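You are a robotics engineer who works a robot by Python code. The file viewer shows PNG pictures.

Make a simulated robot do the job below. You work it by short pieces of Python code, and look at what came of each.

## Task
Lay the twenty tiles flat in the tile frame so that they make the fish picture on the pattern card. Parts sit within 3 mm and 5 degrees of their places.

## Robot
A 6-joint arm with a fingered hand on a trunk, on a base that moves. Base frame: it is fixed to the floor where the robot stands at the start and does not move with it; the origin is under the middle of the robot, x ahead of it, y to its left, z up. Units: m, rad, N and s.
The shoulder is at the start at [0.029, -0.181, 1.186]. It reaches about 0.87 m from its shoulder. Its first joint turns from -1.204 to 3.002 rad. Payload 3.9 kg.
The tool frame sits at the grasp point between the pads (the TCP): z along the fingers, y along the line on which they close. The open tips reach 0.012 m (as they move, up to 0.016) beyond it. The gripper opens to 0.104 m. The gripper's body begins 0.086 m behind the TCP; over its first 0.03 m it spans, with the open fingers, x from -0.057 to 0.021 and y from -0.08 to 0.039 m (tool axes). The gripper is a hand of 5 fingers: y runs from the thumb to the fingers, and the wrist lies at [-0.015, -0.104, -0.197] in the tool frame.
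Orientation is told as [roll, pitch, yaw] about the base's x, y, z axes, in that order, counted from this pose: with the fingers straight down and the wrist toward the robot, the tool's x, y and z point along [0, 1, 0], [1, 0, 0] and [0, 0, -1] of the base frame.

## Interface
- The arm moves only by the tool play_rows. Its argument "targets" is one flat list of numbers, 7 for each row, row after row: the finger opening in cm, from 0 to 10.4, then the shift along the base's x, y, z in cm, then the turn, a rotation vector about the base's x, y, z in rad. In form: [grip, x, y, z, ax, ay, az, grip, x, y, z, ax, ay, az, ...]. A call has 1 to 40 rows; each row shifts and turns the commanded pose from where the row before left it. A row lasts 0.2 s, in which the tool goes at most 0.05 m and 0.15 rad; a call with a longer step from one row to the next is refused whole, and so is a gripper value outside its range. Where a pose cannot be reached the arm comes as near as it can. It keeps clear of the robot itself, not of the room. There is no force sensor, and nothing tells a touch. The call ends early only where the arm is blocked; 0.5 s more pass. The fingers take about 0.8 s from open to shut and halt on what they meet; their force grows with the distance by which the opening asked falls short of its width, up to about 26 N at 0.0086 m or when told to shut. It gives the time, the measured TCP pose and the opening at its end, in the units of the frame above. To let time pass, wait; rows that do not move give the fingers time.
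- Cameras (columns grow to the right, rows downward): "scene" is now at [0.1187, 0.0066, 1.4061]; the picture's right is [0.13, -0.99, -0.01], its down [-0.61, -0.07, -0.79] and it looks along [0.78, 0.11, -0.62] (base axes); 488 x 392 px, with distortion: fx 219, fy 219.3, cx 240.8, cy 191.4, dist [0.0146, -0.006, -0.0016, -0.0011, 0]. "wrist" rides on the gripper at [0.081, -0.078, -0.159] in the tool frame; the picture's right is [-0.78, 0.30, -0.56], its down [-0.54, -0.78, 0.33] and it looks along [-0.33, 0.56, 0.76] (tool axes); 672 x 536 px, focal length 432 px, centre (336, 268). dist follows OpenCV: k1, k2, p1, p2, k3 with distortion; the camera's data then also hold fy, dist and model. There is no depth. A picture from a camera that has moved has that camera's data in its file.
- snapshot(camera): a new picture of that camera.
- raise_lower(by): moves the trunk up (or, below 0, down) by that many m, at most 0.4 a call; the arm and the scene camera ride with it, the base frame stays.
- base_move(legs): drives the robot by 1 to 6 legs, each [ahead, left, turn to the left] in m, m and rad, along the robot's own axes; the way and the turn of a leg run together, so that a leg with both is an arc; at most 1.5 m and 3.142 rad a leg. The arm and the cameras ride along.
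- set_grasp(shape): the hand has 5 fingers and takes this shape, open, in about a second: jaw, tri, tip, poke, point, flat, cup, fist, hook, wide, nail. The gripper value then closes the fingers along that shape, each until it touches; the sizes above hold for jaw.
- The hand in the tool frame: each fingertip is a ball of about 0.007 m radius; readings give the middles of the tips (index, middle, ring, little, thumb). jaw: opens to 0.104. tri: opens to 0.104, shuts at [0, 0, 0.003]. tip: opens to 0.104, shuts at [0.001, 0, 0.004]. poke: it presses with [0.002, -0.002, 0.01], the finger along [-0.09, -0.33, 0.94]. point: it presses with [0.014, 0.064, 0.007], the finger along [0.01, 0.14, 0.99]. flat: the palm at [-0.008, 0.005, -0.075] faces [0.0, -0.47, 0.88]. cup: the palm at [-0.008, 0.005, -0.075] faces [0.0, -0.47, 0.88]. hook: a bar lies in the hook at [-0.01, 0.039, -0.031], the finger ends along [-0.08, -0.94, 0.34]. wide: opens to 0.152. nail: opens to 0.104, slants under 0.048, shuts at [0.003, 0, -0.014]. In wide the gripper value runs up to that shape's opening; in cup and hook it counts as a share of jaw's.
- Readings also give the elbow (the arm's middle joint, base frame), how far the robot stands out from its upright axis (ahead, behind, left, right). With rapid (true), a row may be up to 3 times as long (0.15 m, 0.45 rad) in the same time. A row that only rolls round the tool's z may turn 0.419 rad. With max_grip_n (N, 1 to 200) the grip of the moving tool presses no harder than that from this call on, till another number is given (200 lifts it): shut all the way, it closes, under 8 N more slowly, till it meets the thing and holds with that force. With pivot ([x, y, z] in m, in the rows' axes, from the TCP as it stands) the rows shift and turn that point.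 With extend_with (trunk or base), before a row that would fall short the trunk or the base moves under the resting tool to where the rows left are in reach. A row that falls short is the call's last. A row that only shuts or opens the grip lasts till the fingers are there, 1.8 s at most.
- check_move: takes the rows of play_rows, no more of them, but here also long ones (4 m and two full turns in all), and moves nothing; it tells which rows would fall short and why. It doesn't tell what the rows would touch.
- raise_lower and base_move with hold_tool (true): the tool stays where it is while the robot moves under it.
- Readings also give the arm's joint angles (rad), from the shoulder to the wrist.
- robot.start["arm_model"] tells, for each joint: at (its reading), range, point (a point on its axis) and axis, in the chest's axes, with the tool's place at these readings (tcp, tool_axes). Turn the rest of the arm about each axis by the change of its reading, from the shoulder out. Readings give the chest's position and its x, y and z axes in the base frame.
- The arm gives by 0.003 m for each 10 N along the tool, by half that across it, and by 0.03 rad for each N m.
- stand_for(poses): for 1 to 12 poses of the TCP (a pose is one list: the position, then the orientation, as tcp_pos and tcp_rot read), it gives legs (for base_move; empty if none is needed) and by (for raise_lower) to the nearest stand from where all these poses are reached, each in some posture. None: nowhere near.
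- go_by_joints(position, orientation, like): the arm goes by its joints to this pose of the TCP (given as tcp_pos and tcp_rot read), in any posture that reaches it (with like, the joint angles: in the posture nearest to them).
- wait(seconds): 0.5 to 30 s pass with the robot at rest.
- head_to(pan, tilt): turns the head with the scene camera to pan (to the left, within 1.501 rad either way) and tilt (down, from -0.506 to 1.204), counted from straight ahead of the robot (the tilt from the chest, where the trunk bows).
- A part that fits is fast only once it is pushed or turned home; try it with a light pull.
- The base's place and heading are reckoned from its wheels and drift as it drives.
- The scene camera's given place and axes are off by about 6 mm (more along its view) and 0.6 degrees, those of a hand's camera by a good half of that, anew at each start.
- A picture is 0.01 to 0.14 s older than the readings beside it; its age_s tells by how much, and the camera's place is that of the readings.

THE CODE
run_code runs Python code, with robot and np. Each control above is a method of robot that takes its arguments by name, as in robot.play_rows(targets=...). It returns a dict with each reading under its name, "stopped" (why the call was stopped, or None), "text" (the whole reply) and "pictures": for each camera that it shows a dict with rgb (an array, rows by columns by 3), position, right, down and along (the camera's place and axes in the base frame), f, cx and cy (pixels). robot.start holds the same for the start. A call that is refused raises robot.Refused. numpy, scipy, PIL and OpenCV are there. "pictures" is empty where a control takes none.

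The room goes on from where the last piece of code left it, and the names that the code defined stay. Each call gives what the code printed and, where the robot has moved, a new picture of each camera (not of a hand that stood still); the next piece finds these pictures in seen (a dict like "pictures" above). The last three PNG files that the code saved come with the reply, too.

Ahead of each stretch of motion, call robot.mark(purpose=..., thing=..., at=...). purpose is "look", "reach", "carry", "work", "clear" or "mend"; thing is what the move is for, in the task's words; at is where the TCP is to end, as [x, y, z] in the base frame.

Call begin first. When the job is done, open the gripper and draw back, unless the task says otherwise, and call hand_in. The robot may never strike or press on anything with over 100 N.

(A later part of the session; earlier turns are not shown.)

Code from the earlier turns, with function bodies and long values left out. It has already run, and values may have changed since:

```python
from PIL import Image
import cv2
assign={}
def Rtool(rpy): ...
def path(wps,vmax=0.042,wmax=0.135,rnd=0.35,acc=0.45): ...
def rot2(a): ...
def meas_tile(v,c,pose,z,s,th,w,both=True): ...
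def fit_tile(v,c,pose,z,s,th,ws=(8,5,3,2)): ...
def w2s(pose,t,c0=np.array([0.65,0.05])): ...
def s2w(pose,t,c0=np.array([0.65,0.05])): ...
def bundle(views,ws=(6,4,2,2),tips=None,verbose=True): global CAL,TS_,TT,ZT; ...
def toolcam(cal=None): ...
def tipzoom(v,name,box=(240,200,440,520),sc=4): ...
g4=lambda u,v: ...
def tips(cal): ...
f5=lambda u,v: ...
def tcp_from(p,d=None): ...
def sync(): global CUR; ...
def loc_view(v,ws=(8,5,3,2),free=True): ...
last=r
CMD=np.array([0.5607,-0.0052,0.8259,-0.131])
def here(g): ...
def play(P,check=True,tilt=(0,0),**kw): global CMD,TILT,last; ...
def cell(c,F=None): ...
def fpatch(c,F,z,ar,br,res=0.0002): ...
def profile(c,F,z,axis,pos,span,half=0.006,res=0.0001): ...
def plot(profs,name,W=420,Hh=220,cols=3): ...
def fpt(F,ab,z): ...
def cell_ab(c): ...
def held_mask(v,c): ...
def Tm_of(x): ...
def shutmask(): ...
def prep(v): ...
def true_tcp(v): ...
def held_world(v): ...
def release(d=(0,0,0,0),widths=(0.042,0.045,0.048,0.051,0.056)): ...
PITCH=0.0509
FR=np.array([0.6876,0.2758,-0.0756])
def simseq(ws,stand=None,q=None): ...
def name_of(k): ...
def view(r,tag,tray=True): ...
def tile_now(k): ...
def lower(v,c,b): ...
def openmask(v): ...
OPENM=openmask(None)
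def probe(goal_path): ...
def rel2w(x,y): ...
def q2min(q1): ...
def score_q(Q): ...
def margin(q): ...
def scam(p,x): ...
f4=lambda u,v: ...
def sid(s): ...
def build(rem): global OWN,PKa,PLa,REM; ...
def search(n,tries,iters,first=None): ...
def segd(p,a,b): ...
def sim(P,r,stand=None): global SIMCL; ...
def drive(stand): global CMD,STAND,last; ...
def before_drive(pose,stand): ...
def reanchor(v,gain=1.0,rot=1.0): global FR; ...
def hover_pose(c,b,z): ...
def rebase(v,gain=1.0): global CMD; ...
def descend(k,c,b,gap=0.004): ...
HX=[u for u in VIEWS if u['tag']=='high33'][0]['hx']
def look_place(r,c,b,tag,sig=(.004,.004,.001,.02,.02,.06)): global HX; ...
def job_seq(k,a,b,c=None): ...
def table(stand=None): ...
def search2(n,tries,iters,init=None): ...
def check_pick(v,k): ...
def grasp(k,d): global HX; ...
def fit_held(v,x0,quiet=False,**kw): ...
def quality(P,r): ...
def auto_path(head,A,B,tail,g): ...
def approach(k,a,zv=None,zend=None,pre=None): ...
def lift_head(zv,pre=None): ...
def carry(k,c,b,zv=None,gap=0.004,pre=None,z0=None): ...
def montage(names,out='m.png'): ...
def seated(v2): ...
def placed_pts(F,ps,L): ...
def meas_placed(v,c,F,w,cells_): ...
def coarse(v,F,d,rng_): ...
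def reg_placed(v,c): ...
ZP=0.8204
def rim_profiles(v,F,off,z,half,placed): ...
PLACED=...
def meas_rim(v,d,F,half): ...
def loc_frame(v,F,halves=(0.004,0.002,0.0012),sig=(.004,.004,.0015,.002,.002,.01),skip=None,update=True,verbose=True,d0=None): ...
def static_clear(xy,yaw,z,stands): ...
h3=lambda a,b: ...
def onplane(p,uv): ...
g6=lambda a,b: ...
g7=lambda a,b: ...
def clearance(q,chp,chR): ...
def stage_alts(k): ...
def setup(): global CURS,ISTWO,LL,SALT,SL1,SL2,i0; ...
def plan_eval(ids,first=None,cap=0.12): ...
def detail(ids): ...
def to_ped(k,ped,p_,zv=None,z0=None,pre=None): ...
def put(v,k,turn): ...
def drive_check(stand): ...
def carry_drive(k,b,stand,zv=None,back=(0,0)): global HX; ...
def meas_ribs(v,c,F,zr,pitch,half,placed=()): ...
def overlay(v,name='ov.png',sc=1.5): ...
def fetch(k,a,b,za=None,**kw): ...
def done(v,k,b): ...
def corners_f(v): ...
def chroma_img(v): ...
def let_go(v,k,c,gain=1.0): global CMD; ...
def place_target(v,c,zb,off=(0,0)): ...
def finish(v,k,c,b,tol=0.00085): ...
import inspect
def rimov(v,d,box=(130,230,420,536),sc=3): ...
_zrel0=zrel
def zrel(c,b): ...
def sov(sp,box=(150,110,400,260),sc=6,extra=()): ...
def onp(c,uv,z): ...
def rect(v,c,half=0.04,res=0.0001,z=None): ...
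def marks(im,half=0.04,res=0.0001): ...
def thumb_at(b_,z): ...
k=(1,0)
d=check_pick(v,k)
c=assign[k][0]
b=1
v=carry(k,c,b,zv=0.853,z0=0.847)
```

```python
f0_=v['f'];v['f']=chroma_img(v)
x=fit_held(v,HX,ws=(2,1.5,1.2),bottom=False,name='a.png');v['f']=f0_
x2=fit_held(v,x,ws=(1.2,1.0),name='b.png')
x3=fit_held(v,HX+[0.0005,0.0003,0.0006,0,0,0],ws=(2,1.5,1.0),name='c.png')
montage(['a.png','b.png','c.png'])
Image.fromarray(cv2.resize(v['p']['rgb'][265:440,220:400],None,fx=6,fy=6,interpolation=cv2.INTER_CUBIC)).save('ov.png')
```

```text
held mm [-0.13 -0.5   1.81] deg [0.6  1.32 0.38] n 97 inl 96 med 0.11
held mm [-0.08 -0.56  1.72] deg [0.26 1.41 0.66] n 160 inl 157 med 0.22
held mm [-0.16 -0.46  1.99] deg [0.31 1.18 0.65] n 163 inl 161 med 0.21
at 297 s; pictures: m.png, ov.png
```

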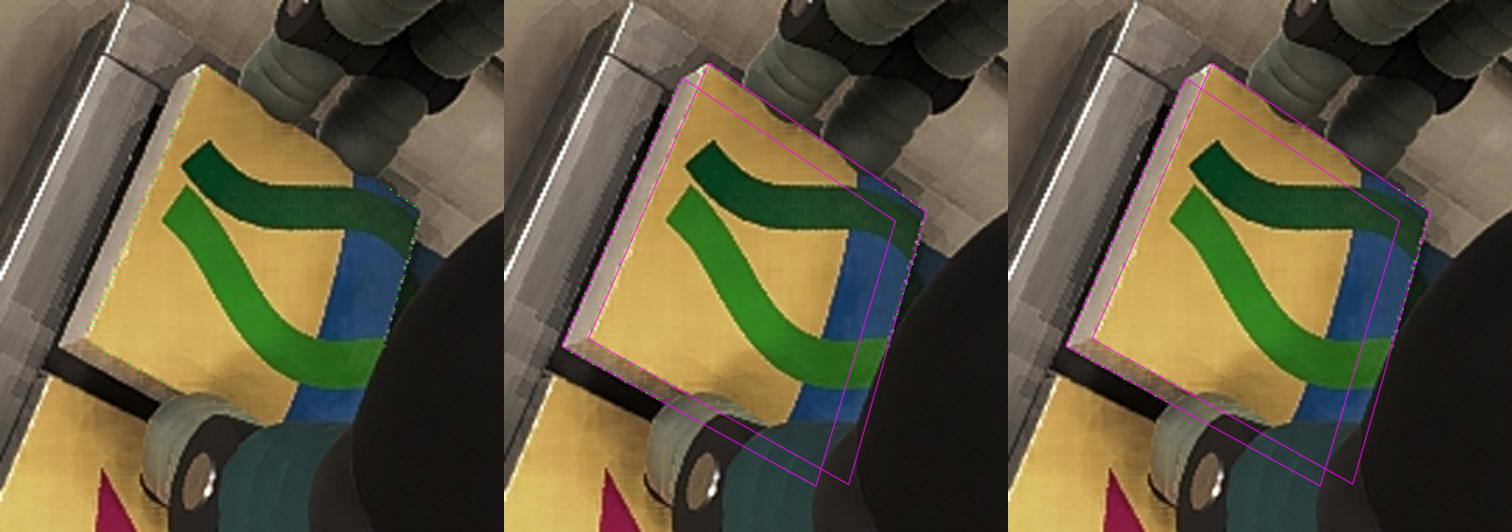

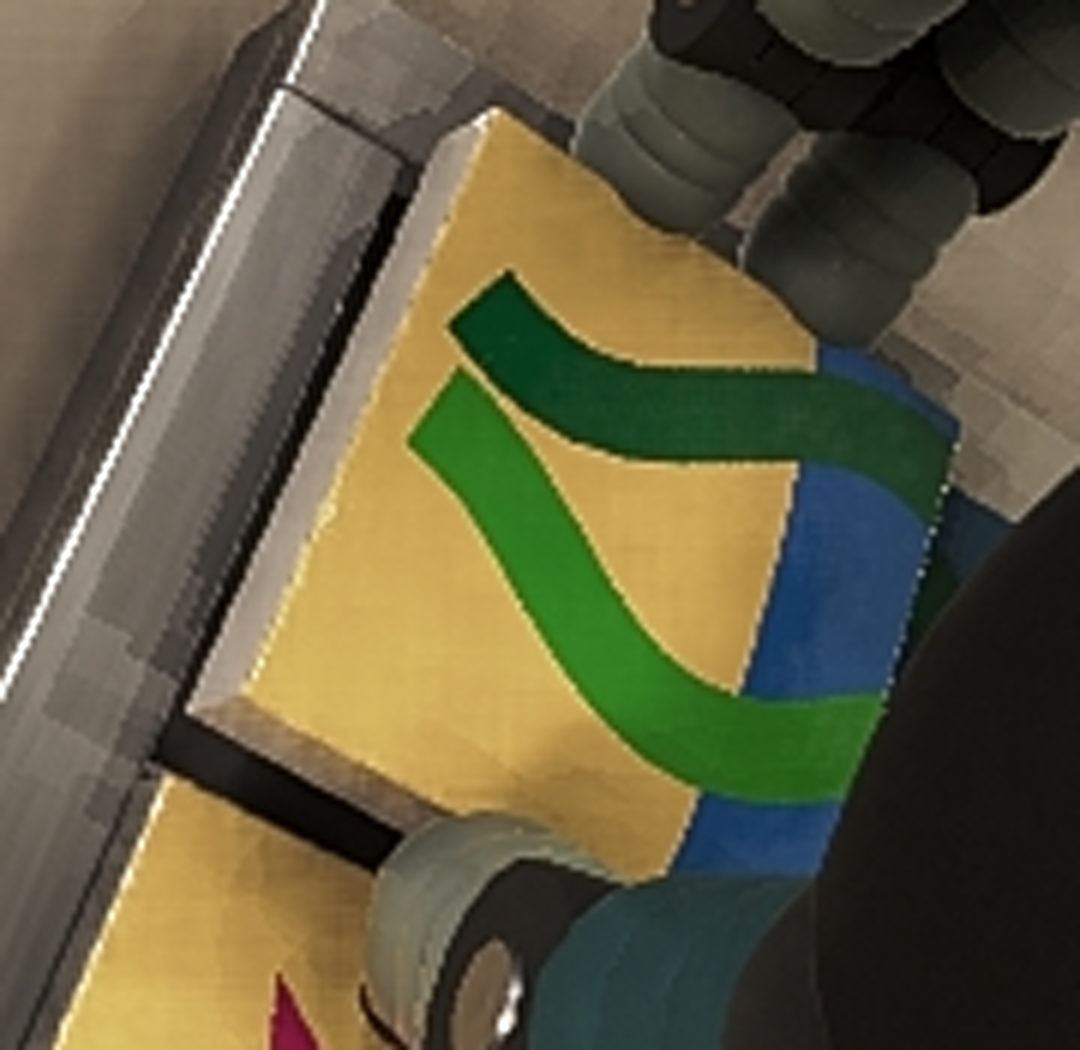

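```python
HX=(x+x3)/2;fit_held(v,HX,ws=(1.2,1.0));v['g']=place_target(v,c,zrel(c,b))
v=lower(v,c,b)
f0_=v['f'];v['f']=chroma_img(v);x=fit_held(v,HX,ws=(2,1.5,1.2),bottom=False);v['f']=f0_;fit_held(v,x,ws=(1.2,1.0),name='held.png');v['g']=place_target(v,c,zrel(c,b));montage(['held.png'])
```

```text
held mm [-0.11 -0.53  1.83] deg [0.27 1.28 0.68] n 160 inl 156 med 0.2
correction mm [ 0.7  -0.43 -0.56] yaw 0.0221 true-cmd [-0.3  0.3 -1.3]
stopped None t 297.2 n 1 pos [0.6155 0.3815 0.8329] err mm [-2.1 -1.3 -1.3] rot err [-0.004 -0.007 -0.   ] w 0.0431 tips [[9.0, 27.8, 3.8], [-8.3, 28.2, 4.2], [0.7, -29.5, 3.2]]
held mm [-0.08 -0.49  1.85] deg [0.39 1.12 0.7 ] n 162 inl 149 med 0.18
coarse [ 1.4  0.2 -0. ] 58.5 49
frame fit d [ 1.4  1.1 -0.4  0.5 -0.3 -3.9] ribs 1/0.21 rim 2/0.19 tile pts 64/0.15 sd mm [0.22 0.26 0.39]
correction mm [0.04 0.61 0.3 ] yaw 0.0041 true-cmd [-0.3 -0.4 -1.6]
held mm [-0.17 -0.39  1.97] deg [0.56 1.15 0.47] n 97 inl 97 med 0.09
held mm [-0.08 -0.48  1.86] deg [0.4  1.06 0.72] n 159 inl 154 med 0.17
correction mm [0.03 0.61 0.31] yaw 0.0046 true-cmd [-0.3 -0.4 -1.6]
at 297 s; pictures: scene, wrist, m.png
```

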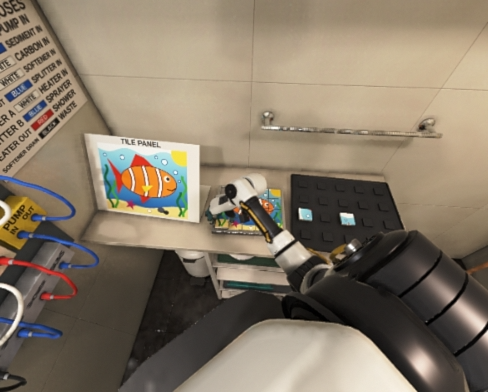

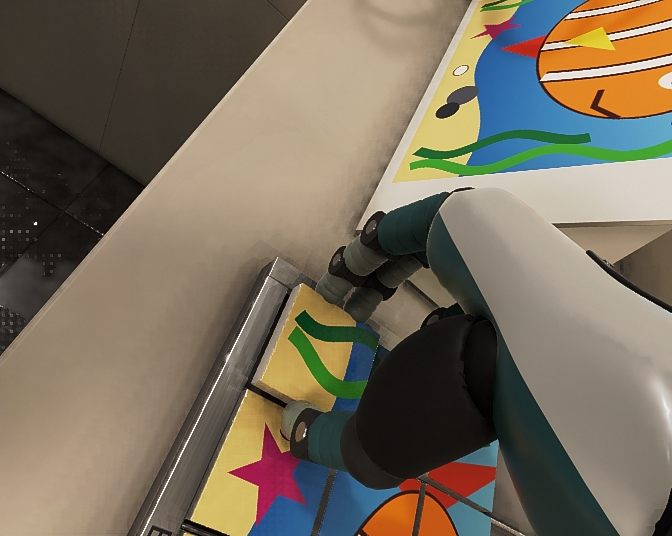

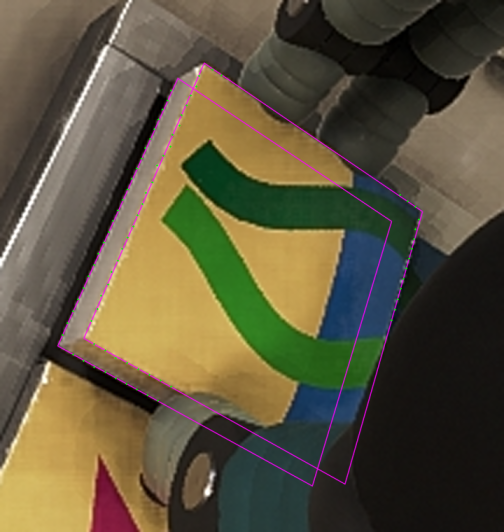

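```python
v2=let_go(v,k,c,gain=0.8);seated(v2);montage(['held.png']);Image.fromarray(marks(rect(v2,c))).save('ov.png')
```

```text
stopped None t 299.0 n 5 pos [0.6169 0.3813 0.8323] err mm [-0.7 -1.9 -1.8] rot err [-0.002 -0.005  0.002] w 0.0567 tips [[9.3, 34.1, 3.9], [-8.0, 35.7, 4.8], [0.4, -37.6, 3.3]]
coarse [ 0.2  1.4 -0. ] 59.4 43
frame fit d [ 0.3  1.1 -0.2  0.5 -0.4  2. ] ribs 1/0.34 rim 2/0.16 tile pts 68/0.13 sd mm [0.22 0.24 0.37]
held mm [-0.33  0.22  9.27] deg [0.49 7.28 0.11] n 163 inl 157 med 0.12
placed (3, 0) off mm [1.08 1.1 ] yaw deg 1.03 top z 0.8229 tilt deg [ 7.1  -0.22]
CHECK SEATING
at 299 s; pictures: scene, wrist, m.png, ov.png
```

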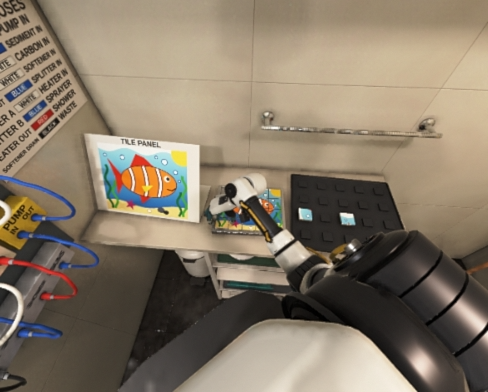

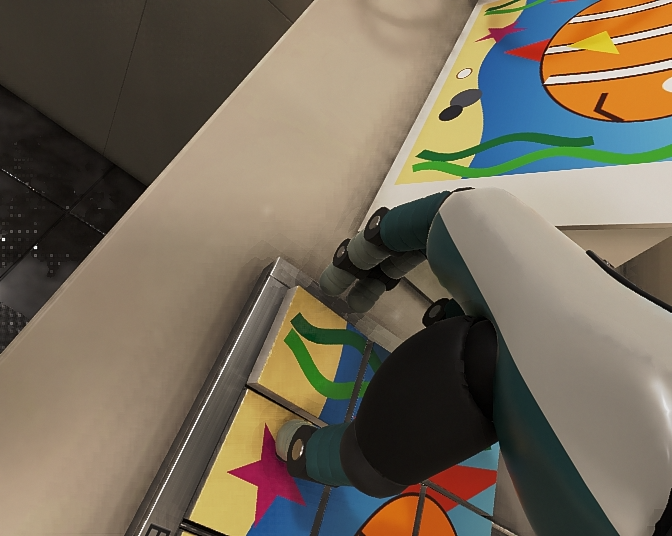

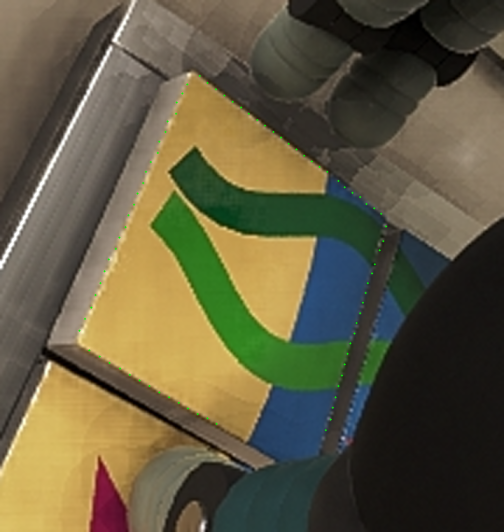

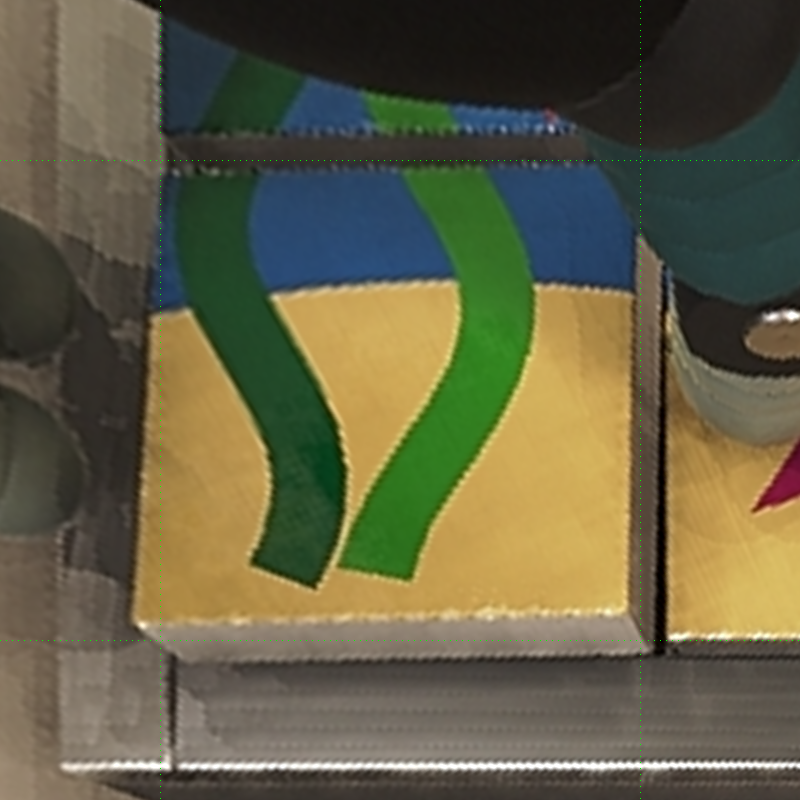

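```python
print((corners_f(v2)-np.r_[cell_ab(c)*PITCH,ZP]).round(4)*1000)
p,Rt=true_tcp(v2);ab0=cell_ab(c)*PITCH;mf=np.array(last['fingertips'][1]);print(p,CMD)
def tip_at(t_,ab,h):
    T=fpt(FR,ab0+np.array(ab),0);return np.r_[T[:2]-(Rtool([0,0,CMD[3]])@t_)[:2],ZP+h+0.0074+t_[2],CMD[3]]
def tips_rel(v):
    p,Rt=true_tcp(v);return (1000*np.array([np.r_[rot2(-FR[2])@((p+Rt@np.array(t_))[:2]-FR[:2])-ab0,(p+Rt@np.array(t_))[2]-0.0074-ZP] for t_ in last['fingertips']])).round(1)
off=np.r_[CMD[:3]-p,0];S=tip_at(mf,(-0.0355,0.002),0.0015)+off;A=CMD.copy();A[2]+=0.013;B=S.copy();B[2]=A[2]
P=path([[*CMD,0.056,1],[*A,0.056,0.25],[*B,0.056,0.6],[*S,0.056,0.2]]);print(P.round(4),sim(P,last))
robot.mark(purpose='mend',thing=name_of(k)+' (one edge rests on the rim)',at=[float(a) for a in tip_at(mf,(-0.028,0.003),0.0015)[:3]])
r=play(P);v3=view(r,'mend30',tray=False);prep(v3);v3['m']=OPENM
loc_frame(v3,FR,skip=c,update=False);print(tips_rel(v3));overlay(v3)
```

```text
[[-24.4  23.5   5.4]
 [-25.4  23.5  -3. ]
 [ 23.2  24.4  -0.5]
 [ 22.2  24.3  -8.9]
 [ 24.1 -23.6  -0.4]
 [ 23.1 -23.7  -8.8]
 [-23.5 -24.5   5.6]
 [-24.6 -24.5  -2.8]]
[0.6171 0.3827 0.8322] [0.6173 0.3829 0.8329 1.5103]
[[0.6173 0.3829 0.8368 1.5103 0.056 ]
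 [0.6155 0.3817 0.8437 1.5103 0.056 ]
 [0.6026 0.373  0.8459 1.5103 0.056 ]
 [0.5855 0.3616 0.8459 1.5103 0.056 ]
 [0.5737 0.3536 0.8437 1.5103 0.056 ]
 [0.5724 0.3528 0.838  1.5103 0.056 ]
 [0.5724 0.3528 0.8349 1.5103 0.056 ]] ik err 0.0000, margin 0.39, det -0.0260, max dq 0.07 | rail 0.171(wrist) wall 0.243(palm) card 0.036(knuckle)
stopped None t 300.8 n 7 pos [0.5714 0.3511 0.8347] err mm [-1.  -1.7 -0.2] rot err [-0.001 -0.008  0.001] w 0.0559 tips [[9.3, 34.1, 3.9], [-8.0, 35.7, 4.8], [-0.2, -36.0, 2.8]]
coarse [ 0.6  1.  -0. ] 50.8 34
frame fit d [ 0.9  1.   0.4  0.  -0.1 -1.2] ribs 0 rim 3/0.14 tile pts 49/0.15 sd mm [0.34 0.31 0.51]
[[-52.5  -0.4   3.7]
 [-35.3   1.5   2.8]
 [-17.7 -41.2  62.8]
 [ -7.1 -42.7  68.6]
 [-41.9 -70.3   4.2]]
at 301 s; pictures: scene, wrist, ov.png
```

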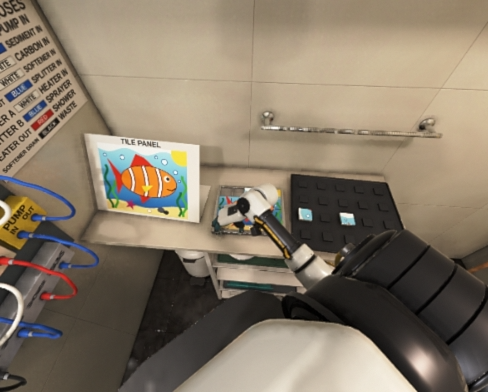

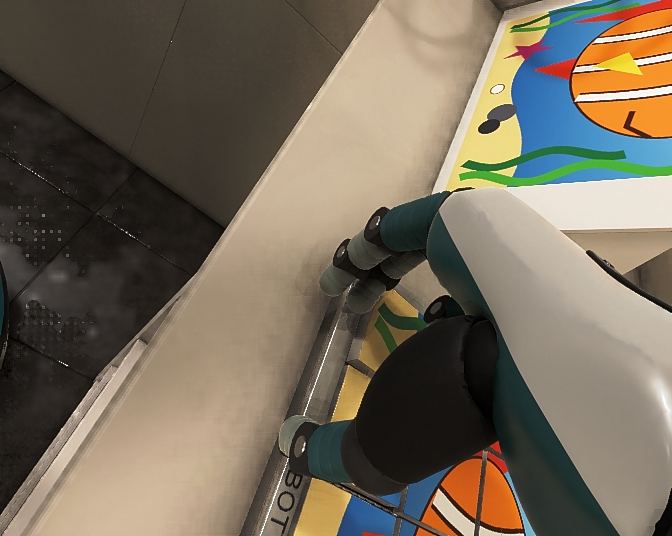

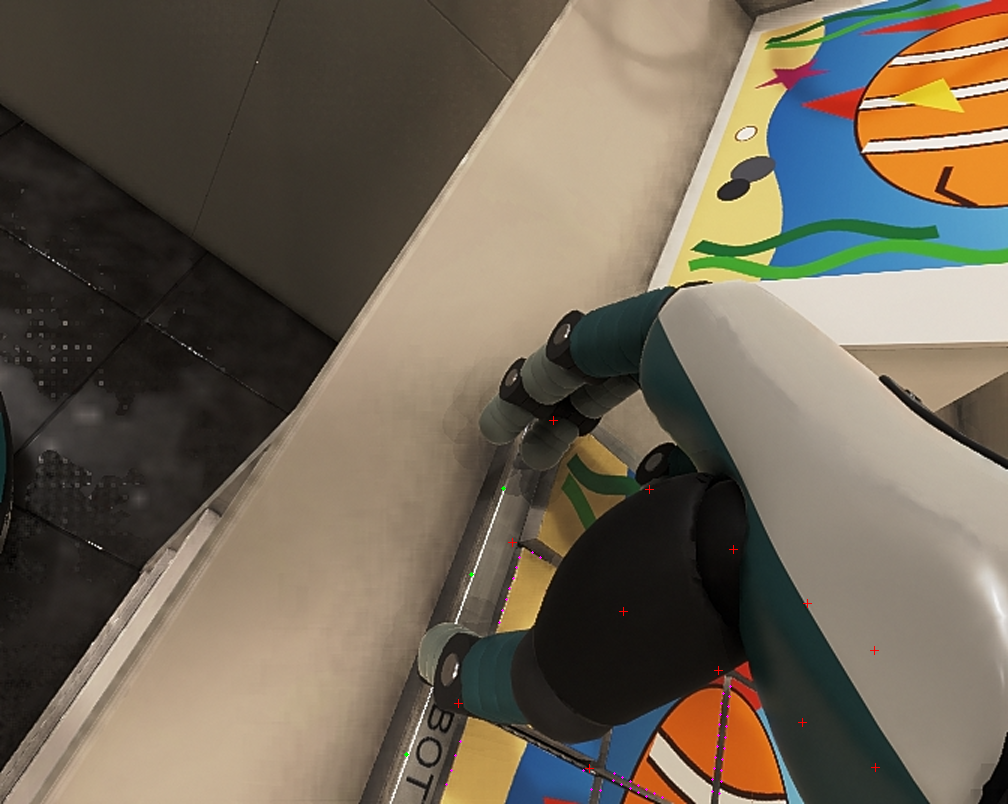

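```python
before=marks(rect(v3,c))
dira=rot2(FR[2])@np.array([1.0,0.1]);S=CMD.copy()
P=np.array([[*(S[:2]+dira*s),S[2]-0.0008,S[3],0.056] for s in (0.0033,0.0052,0.0068,0.0083)])
r=play(P,check=False);v3=view(r,'mend30b',tray=False);prep(v3);v3['m']=OPENM
loc_frame(v3,FR,skip=c,update=False);print(tips_rel(v3))
Image.fromarray(np.hstack([before,marks(rect(v3,c))])).save('ov.png')
```

```text
stopped None t 301.9 n 4 pos [0.58   0.3523 0.8337] err mm [-0.8 -0.6 -0.3] rot err [-0.001 -0.007  0.003] w 0.0559 tips [[9.3, 34.1, 3.9], [-8.0, 35.7, 4.8], [-0.2, -36.0, 2.8]]
coarse [ 0.6  1.  -0. ] 52.0 38
frame fit d [ 0.3  1.  -0.3 -0.   0.1 -1.3] ribs 0 rim 3/0.12 tile pts 48/0.12 sd mm [0.32 0.27 0.48]
[[-44.8   1.4   2. ]
 [-27.5   3.3   1.1]
 [ -9.9 -39.3  61.2]
 [  0.7 -40.7  67. ]
 [-34.1 -68.5   2.6]]
at 302 s; pictures: scene, wrist, ov.png
```

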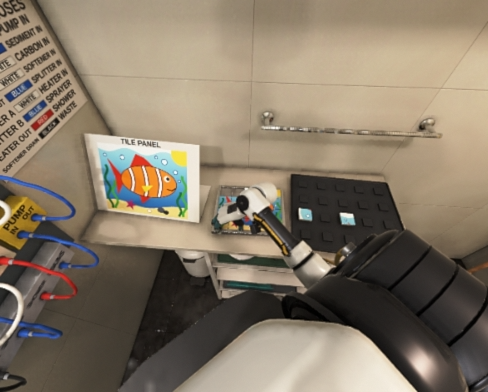

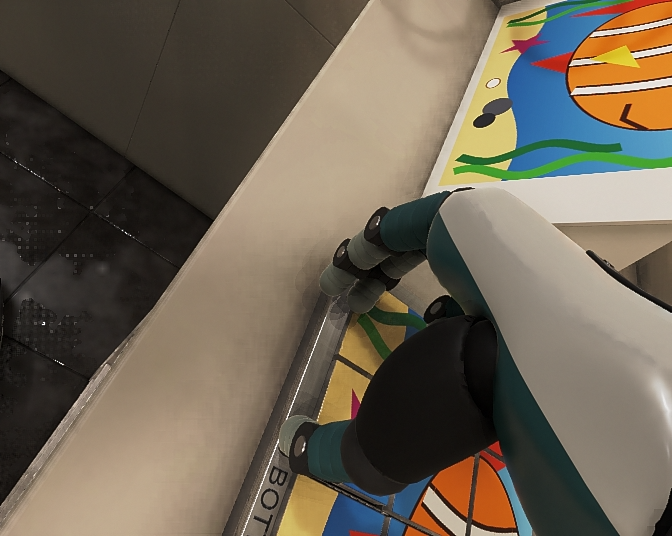

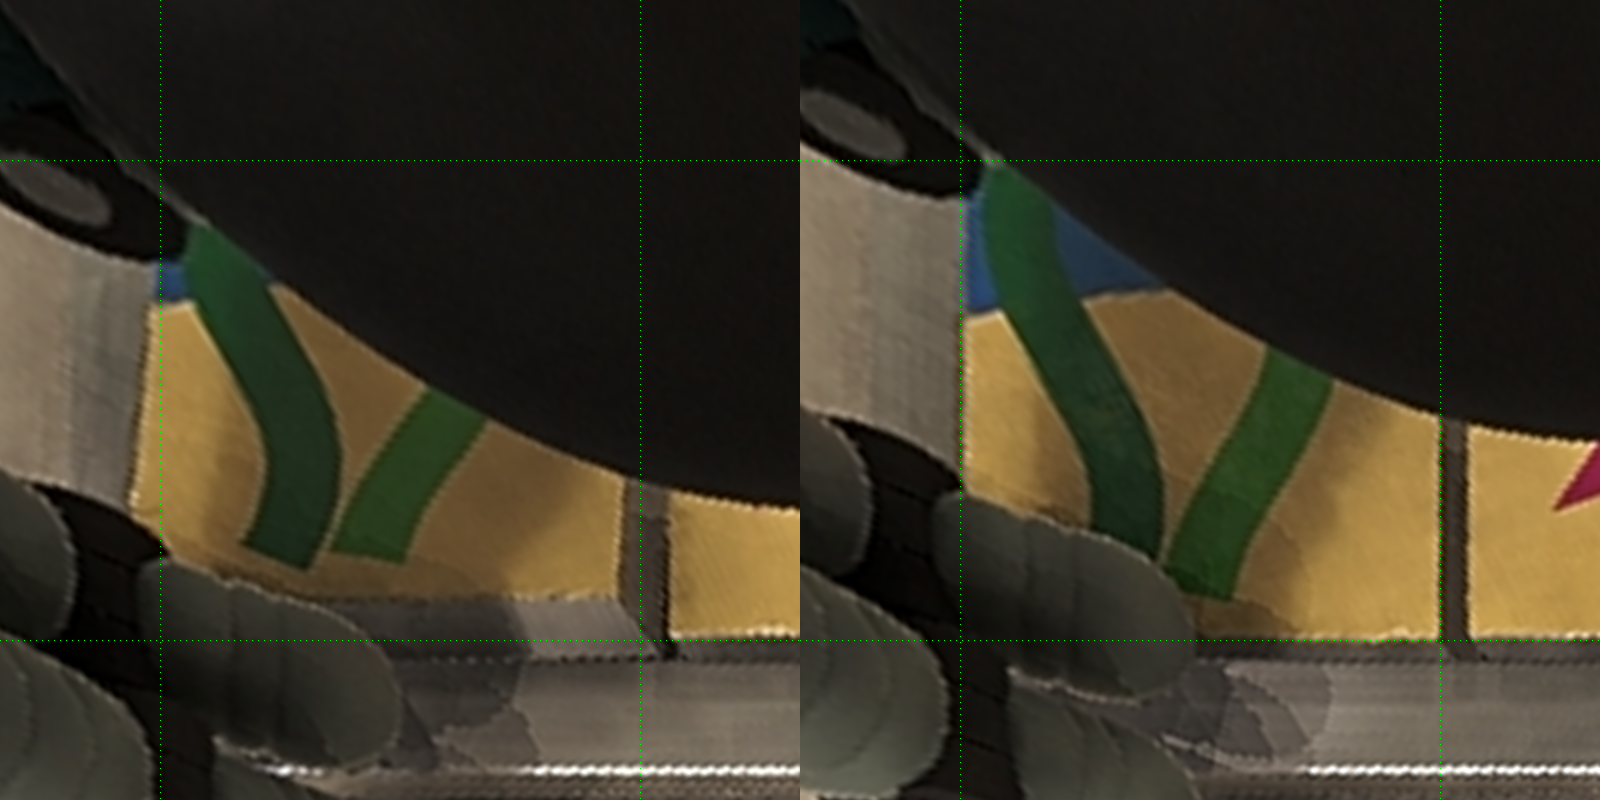

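```python
PLACED[c]=np.r_[ab0+[0.0002,-0.0001],0.003];rebase(v3,0.6)
src=inspect.getsource(place_target).replace('[0.0003,-0.0005,0]','[-0.0001,-0.0005,0]');exec(src);PT_SRC=src
zrel=_zrel0
k=(1,4);v=approach(k,1,zv=0.853);d=check_pick(v,k);montage(['pick.png'])
```

```text
path (0, 1, 0.04) quality 0.19 ik err 0.0000, margin 0.29, det -0.0105, max dq 0.18 | rail 0.102(wrist2) wall 0.181(wrist2) card 0.082(knuckle)
stopped None t 306.2 n 16 pos [ 0.6284 -0.0961  0.8271] err mm [ 0.3 -0.6  0.4] rot err [-0.007 -0.007  0.003] w 0.0613 tips [[9.0, 38.1, 4.3], [-9.1, 38.1, 4.3], [-1.3, -37.8, 2.7]]
tray fit d [ 1.3  2.3  0.  -0.3  7.6  0.7] 133 0.13
held mm [ 0.14 -1.79  3.06] deg [ 0.35 -0.2   0.33] n 211 inl 207 med 0.12
pick error mm [-0.4 -1.8 -0.7] yaw -0.006 (tray: z 3.1) tilt [ 0.001 -0.006] true-cmd [ 0.4  1.7 -0.3]
at 306 s; pictures: scene, wrist, m.png
```

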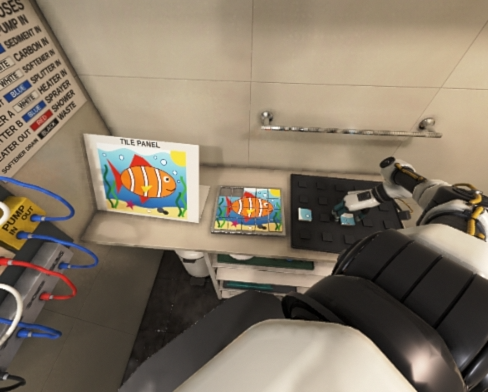

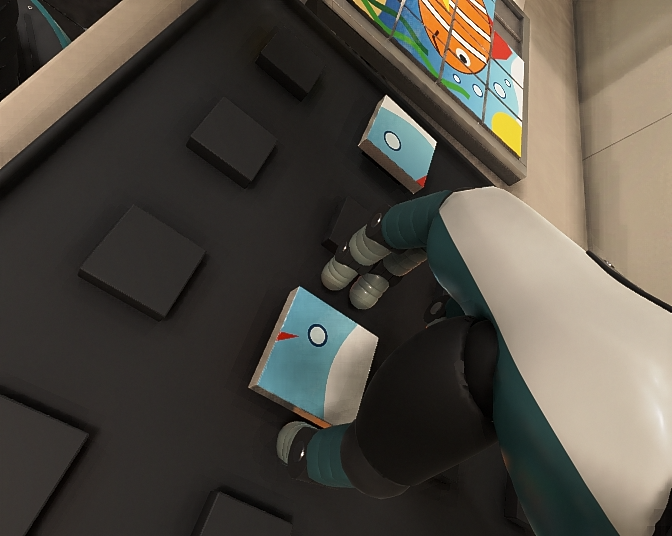

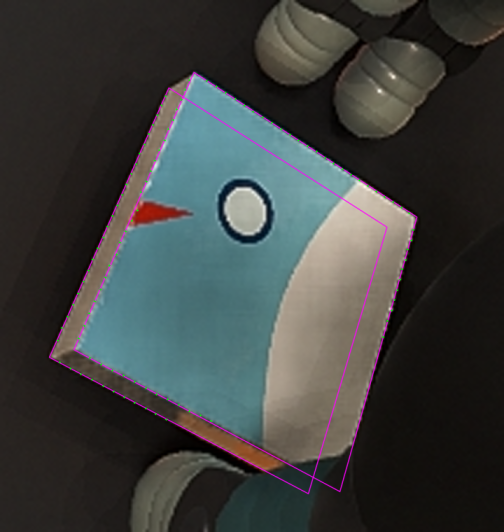

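```python
d[2]*=0.4;d[:2]*=0.85
v=grasp(k,d);c=assign[k][0];b=1
v=carry(k,c,b,zv=0.847,z0=0.853);montage(['shut.png','held.png']);overlay(v)
```

```text
stopped None t 307.8 n 2 pos [ 0.6259 -0.0964  0.8279] err mm [-1.8  0.6  1.4] rot err [-0.005 -0.01   0.001] w 0.0441 tips [[7.8, 27.5, 3.9], [-8.9, 28.1, 2.9], [0.3, -29.9, 2.4]]
held mm [-0.1  -0.23  2.81] deg [ 0.57 -0.66  0.58] n 165 inl 160 med 0.16
path (0, 1, 0) quality 0.16 ik err 0.0000, margin 0.27, det -0.0115, max dq 0.17 | rail 0.025(wrist) wall 0.091(palm) card 0.072(palm)
stopped None t 312.2 n 17 pos [0.769  0.3706 0.8362] err mm [-0.7 -1.   0.6] rot err [-0.003 -0.005 -0.004] w 0.0415 tips [[8.4, 29.0, 3.5], [-9.7, 29.1, 4.9], [0.3, -29.9, 2.4]]
held mm [ 0.06 -0.54  3.41] deg [ 0.55 -0.86  0.1 ] n 171 inl 165 med 0.28
coarse [ 1.8  1.  -0. ] 57.7 175
frame fit d [ 1.6  1.1 -1.   1.4  0.4 -1.8] ribs 0 rim 5/0.42 tile pts 187/0.16 sd mm [0.13 0.21 0.2 ]
correction mm [-0.87  0.12 -4.96] yaw -0.0021 true-cmd [ 0.9  0.2 -0.4]
at 312 s; pictures: scene, wrist, m.png, ov.png
```

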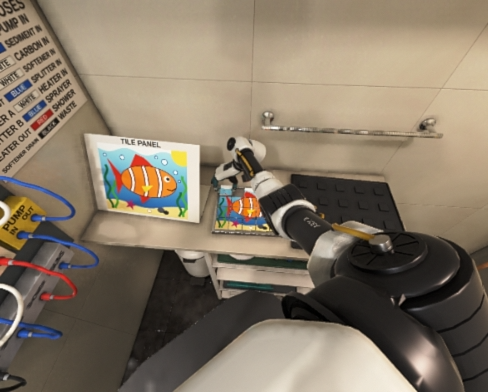

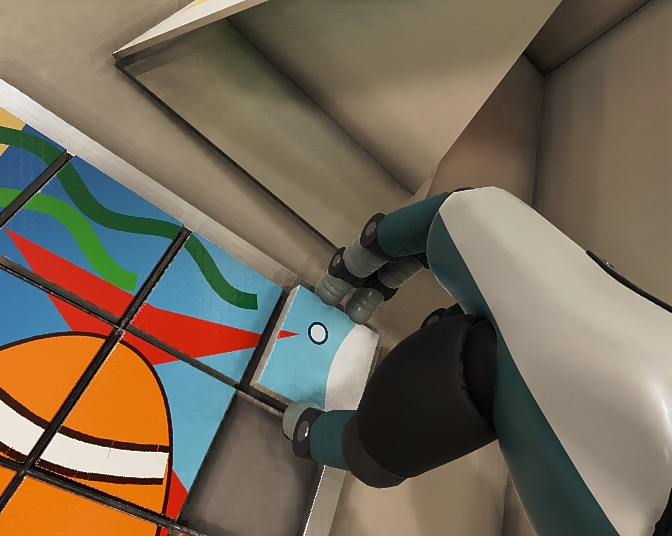

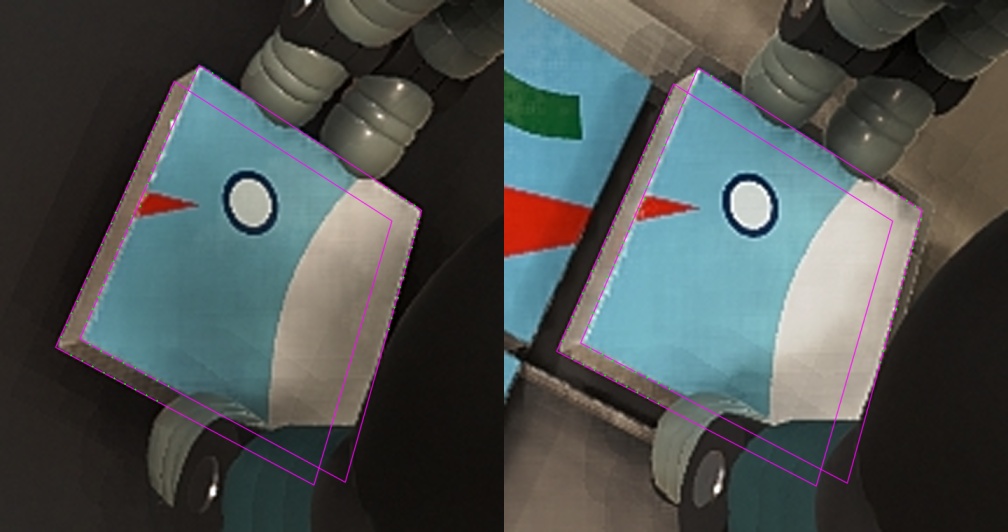

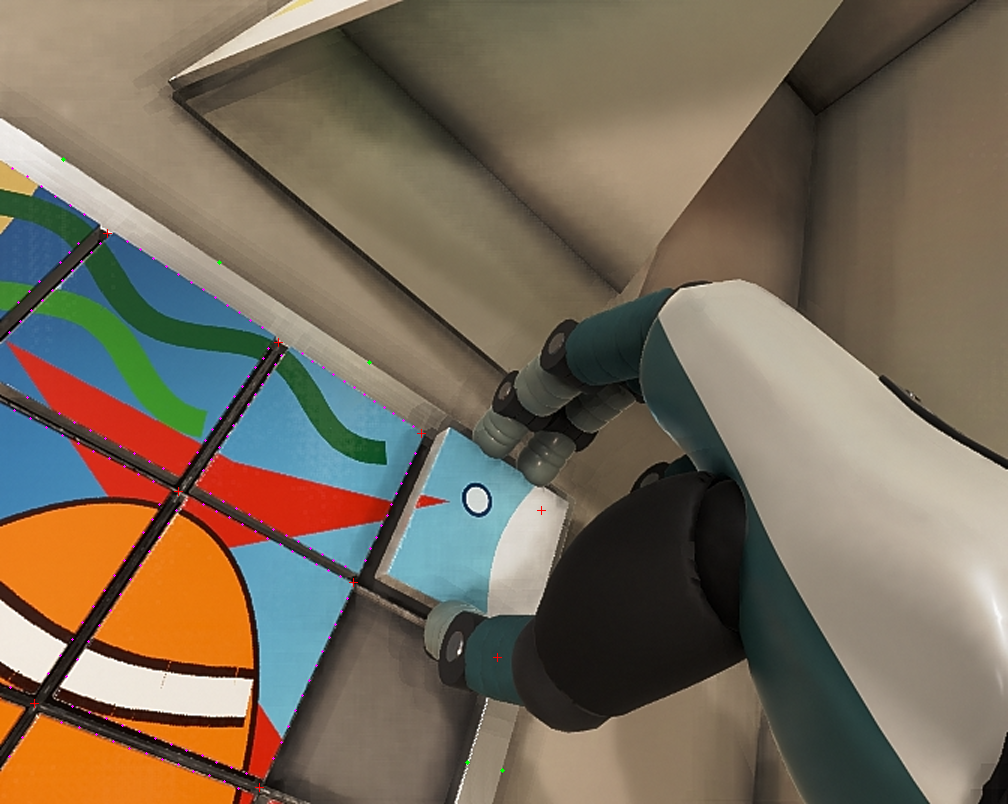

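```python
v=lower(v,c,b);montage(['held.png']);print((corners_f(v)-np.r_[cell_ab(c)*PITCH,ZP]).round(4)*1000)
```

```text
stopped None t 313.0 n 3 pos [0.77   0.3703 0.8303] err mm [ 1.1 -1.4 -0.4] rot err [-0.003 -0.003 -0.002] w 0.0415 tips [[8.4, 29.0, 3.5], [-9.7, 29.1, 4.9], [0.3, -29.9, 2.4]]
held mm [ 0.02 -0.48  3.48] deg [ 0.52 -0.88  0.04] n 171 inl 168 med 0.19
coarse [-0.6  1.  -0. ] 57.0 171
frame fit d [-0.4  0.2  0.5  1.6 -0.2 -1.1] ribs 0 rim 4/0.67 tile pts 179/0.13 sd mm [0.14 0.21 0.22]
correction mm [ 0.05  1.19 -0.54] yaw -0.0036 true-cmd [ 0.8 -1.   0.2]
[[-24.1  22.7   6.5]
 [-24.   22.7  -2. ]
 [ 23.8  22.9   7.3]
 [ 24.   22.9  -1.1]
 [ 24.  -25.1   7.6]
 [ 24.2 -25.1  -0.9]
 [-24.  -25.3   6.7]
 [-23.8 -25.3  -1.8]]
at 313 s; pictures: scene, wrist, m.png
```

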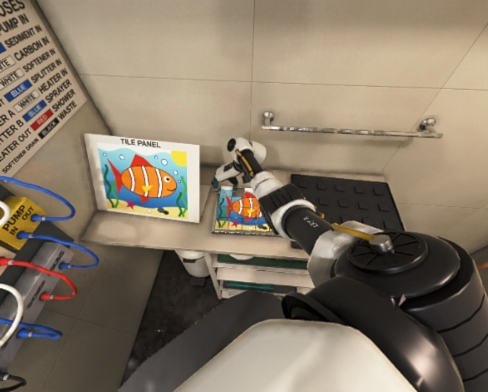

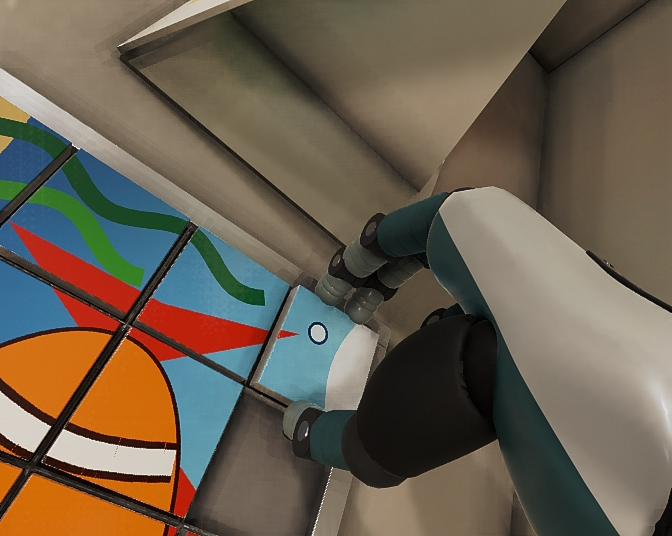

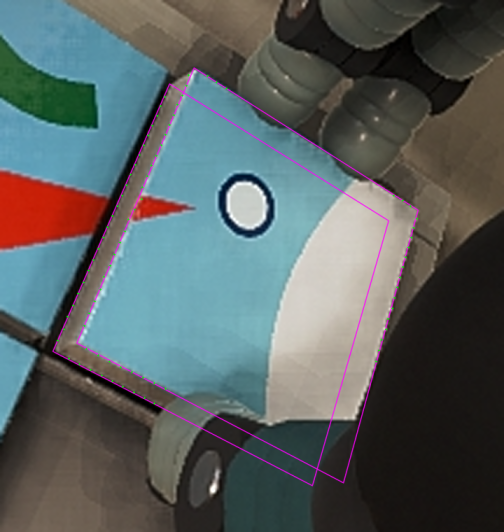

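```python
v['g'][1]-=0.0002;v['g'][2]+=0.0003
v=lower(v,c,b);e=v['g']-CMD
if np.abs(e[:2]).max()<0.0008:
    v2=let_go(v,k,c,gain=0.5);seated(v2);montage(['held.png']);Image.fromarray(marks(rect(v2,c))).save('ov.png')
```

```text
stopped None t 313.4 n 1 pos [0.7691 0.3714 0.8312] err mm [ 0.1 -1.3  0.8] rot err [-0.004 -0.004  0.001] w 0.0415 tips [[8.4, 29.0, 3.5], [-9.7, 29.1, 4.9], [0.3, -29.9, 2.4]]
held mm [ 0.02 -0.49  3.48] deg [ 0.5  -0.85  0.04] n 170 inl 162 med 0.17
coarse [ 0.2 -0.2 -0. ] 56.8 171
frame fit d [ 0.2 -0.  -0.9  1.2  0.1 -0.5] ribs 0 rim 4/0.67 tile pts 173/0.13 sd mm [0.14 0.21 0.22]
correction mm [ 0.5   0.36 -0.04] yaw -0.0041 true-cmd [ 0.3 -1.2 -0.1]
stopped None t 315.1 n 5 pos [0.7693 0.3729 0.8296] err mm [ 0.1 -0.  -0.9] rot err [-0.002 -0.004  0.003] w 0.0558 tips [[9.1, 35.4, 4.0], [-9.4, 34.4, 4.1], [0.1, -35.6, 3.0]]
coarse [ 1.   0.2 -0. ] 57.2 166
frame fit d [ 0.8 -0.2  0.3  1.2 -0.2 -1. ] ribs 0 rim 4/0.63 tile pts 177/0.13 sd mm [0.14 0.21 0.22]
held mm [-1.27 -1.66 10.05] deg [0.44 0.16 0.6 ] n 156 inl 156 med 0.09
placed (0, 0) off mm [ 1.33 -0.4 ] yaw deg -0.33 top z 0.8199 tilt deg [0.05 0.16]
SEATED
at 315 s; pictures: scene, wrist, m.png, ov.png
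```

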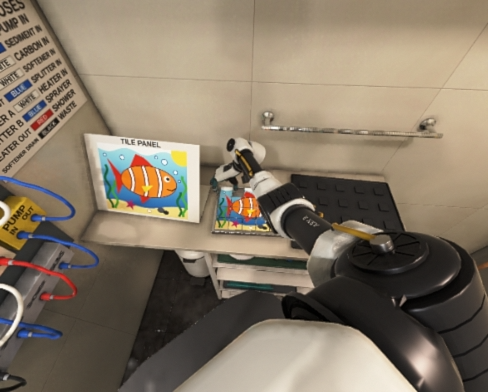

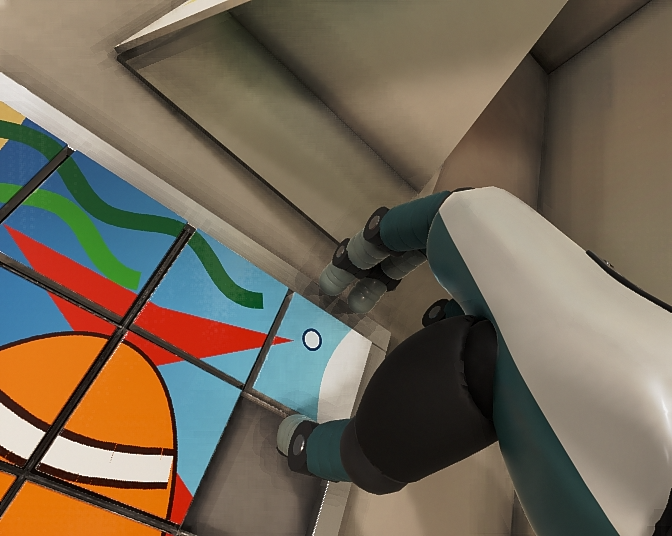

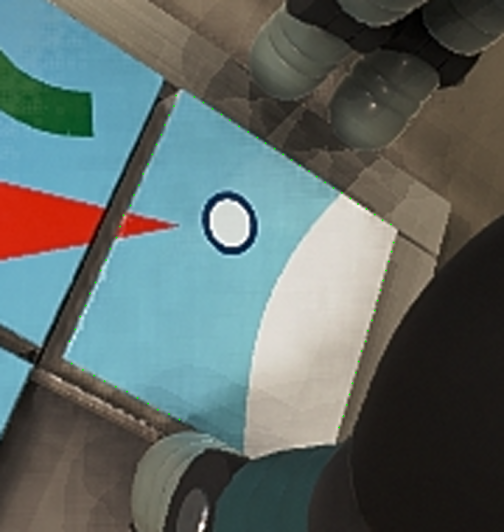

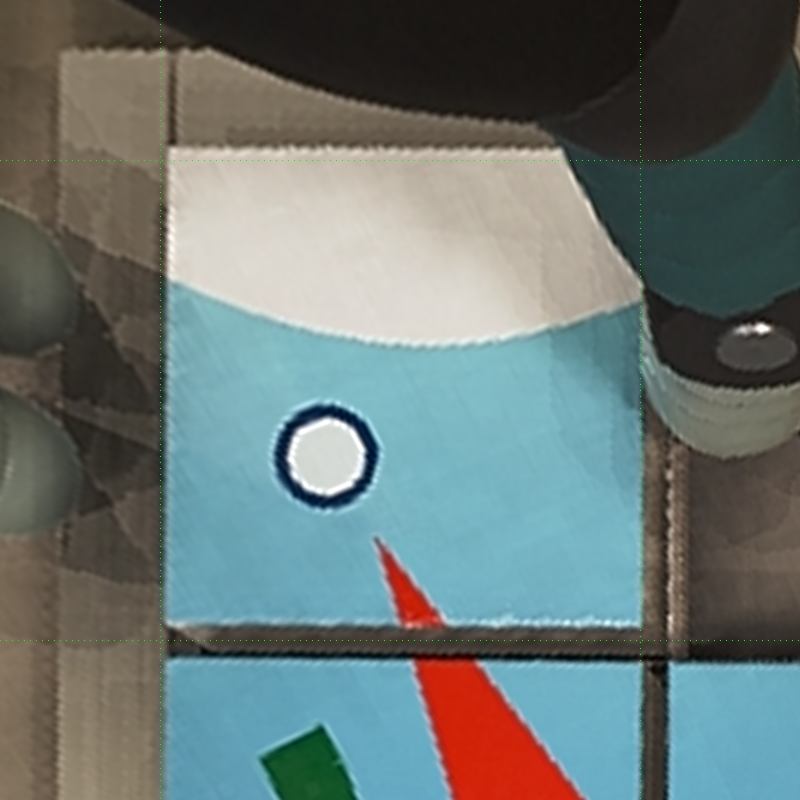

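```python
k=(0,0);print(assign[k]);v=approach(k,1,zv=0.847);d=check_pick(v,k)
if np.abs(d[:3]).max()>0.005: raise RuntimeError('far off')
d[2]*=0.5;d[:2]*=0.85
v=grasp(k,d);c=assign[k][0];b=0
v=carry(k,c,b,zv=0.848,z0=0.853);montage(['pick.png','shut.png','held.png']);overlay(v)
```

```text
((0, 1), 3)
path (0, 1, 0) quality 0.18 ik err 0.0000, margin 0.29, det -0.0125, max dq 0.19 | rail 0.027(wrist) wall 0.091(palm) card 0.072(palm)
stopped None t 318.6 n 12 pos [0.6515 0.06   0.8284] err mm [ 0.5 -0.8  1.7] rot err [-0.001 -0.007  0.004] w 0.0624 tips [[9.2, 38.3, 3.8], [-8.8, 38.2, 4.0], [-0.2, -38.3, 2.3]]
tray fit d [  7.  -25.   -6.6 131.   36.1  36.4] 36 0.09
held mm [-0.58  2.34  4.71] deg [ 0.   -0.49 -0.05] n 154 inl 151 med 0.11
pick error mm [ 0.8  2.6 -2. ] yaw 0.001 (tray: z 5.1) tilt [ 0.052 -0.132] true-cmd [-0.8 -2.7  1.5]
stopped None t 320.3 n 2 pos [0.6513 0.0629 0.827 ] err mm [-0.4 -0.1  1.3] rot err [-0.    -0.006  0.003] w 0.0432 tips [[8.7, 27.5, 4.2], [-9.1, 27.8, 3.6], [0.4, -31.1, 3.2]]
held mm [ 0.26 -0.22  2.95] deg [0.31 0.   0.04] n 171 inl 170 med 0.15
path (0, 1, 0) quality 0.18 ik err 0.0000, margin 0.44, det -0.0102, max dq 0.28 | rail 0.114(palm) wall 0.101(knuckle) card 0.031(cam)
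stopped None t 324.6 n 16 pos [0.7661 0.3225 0.8364] err mm [-0.1  2.2  0.6] rot err [-0.004 -0.007  0.001] w 0.0001 tips [[8.7, 2.8, 4.1], [-9.3, 3.4, 4.2], [-0.9, -3.8, 3.0]]
held mm [ 0.88 -0.24  2.83] deg [ 0.26 -0.3  -0.66] n 16 inl 13 med 0.39
coarse [ 0.2 -1.  -0. ] 57.3 146
frame fit d [ 0.1 -1.  -0.  -0.3 -0.2 -1. ] ribs 0 rim 3/0.11 tile pts 181/0.12 sd mm [0.12 0.1  0.17]
correction mm [-0.57 -1.66 -3.91] yaw -0.0126 true-cmd [-0.   1.1  0.6]
at 325 s; pictures: scene, wrist, m.png, ov.png
```

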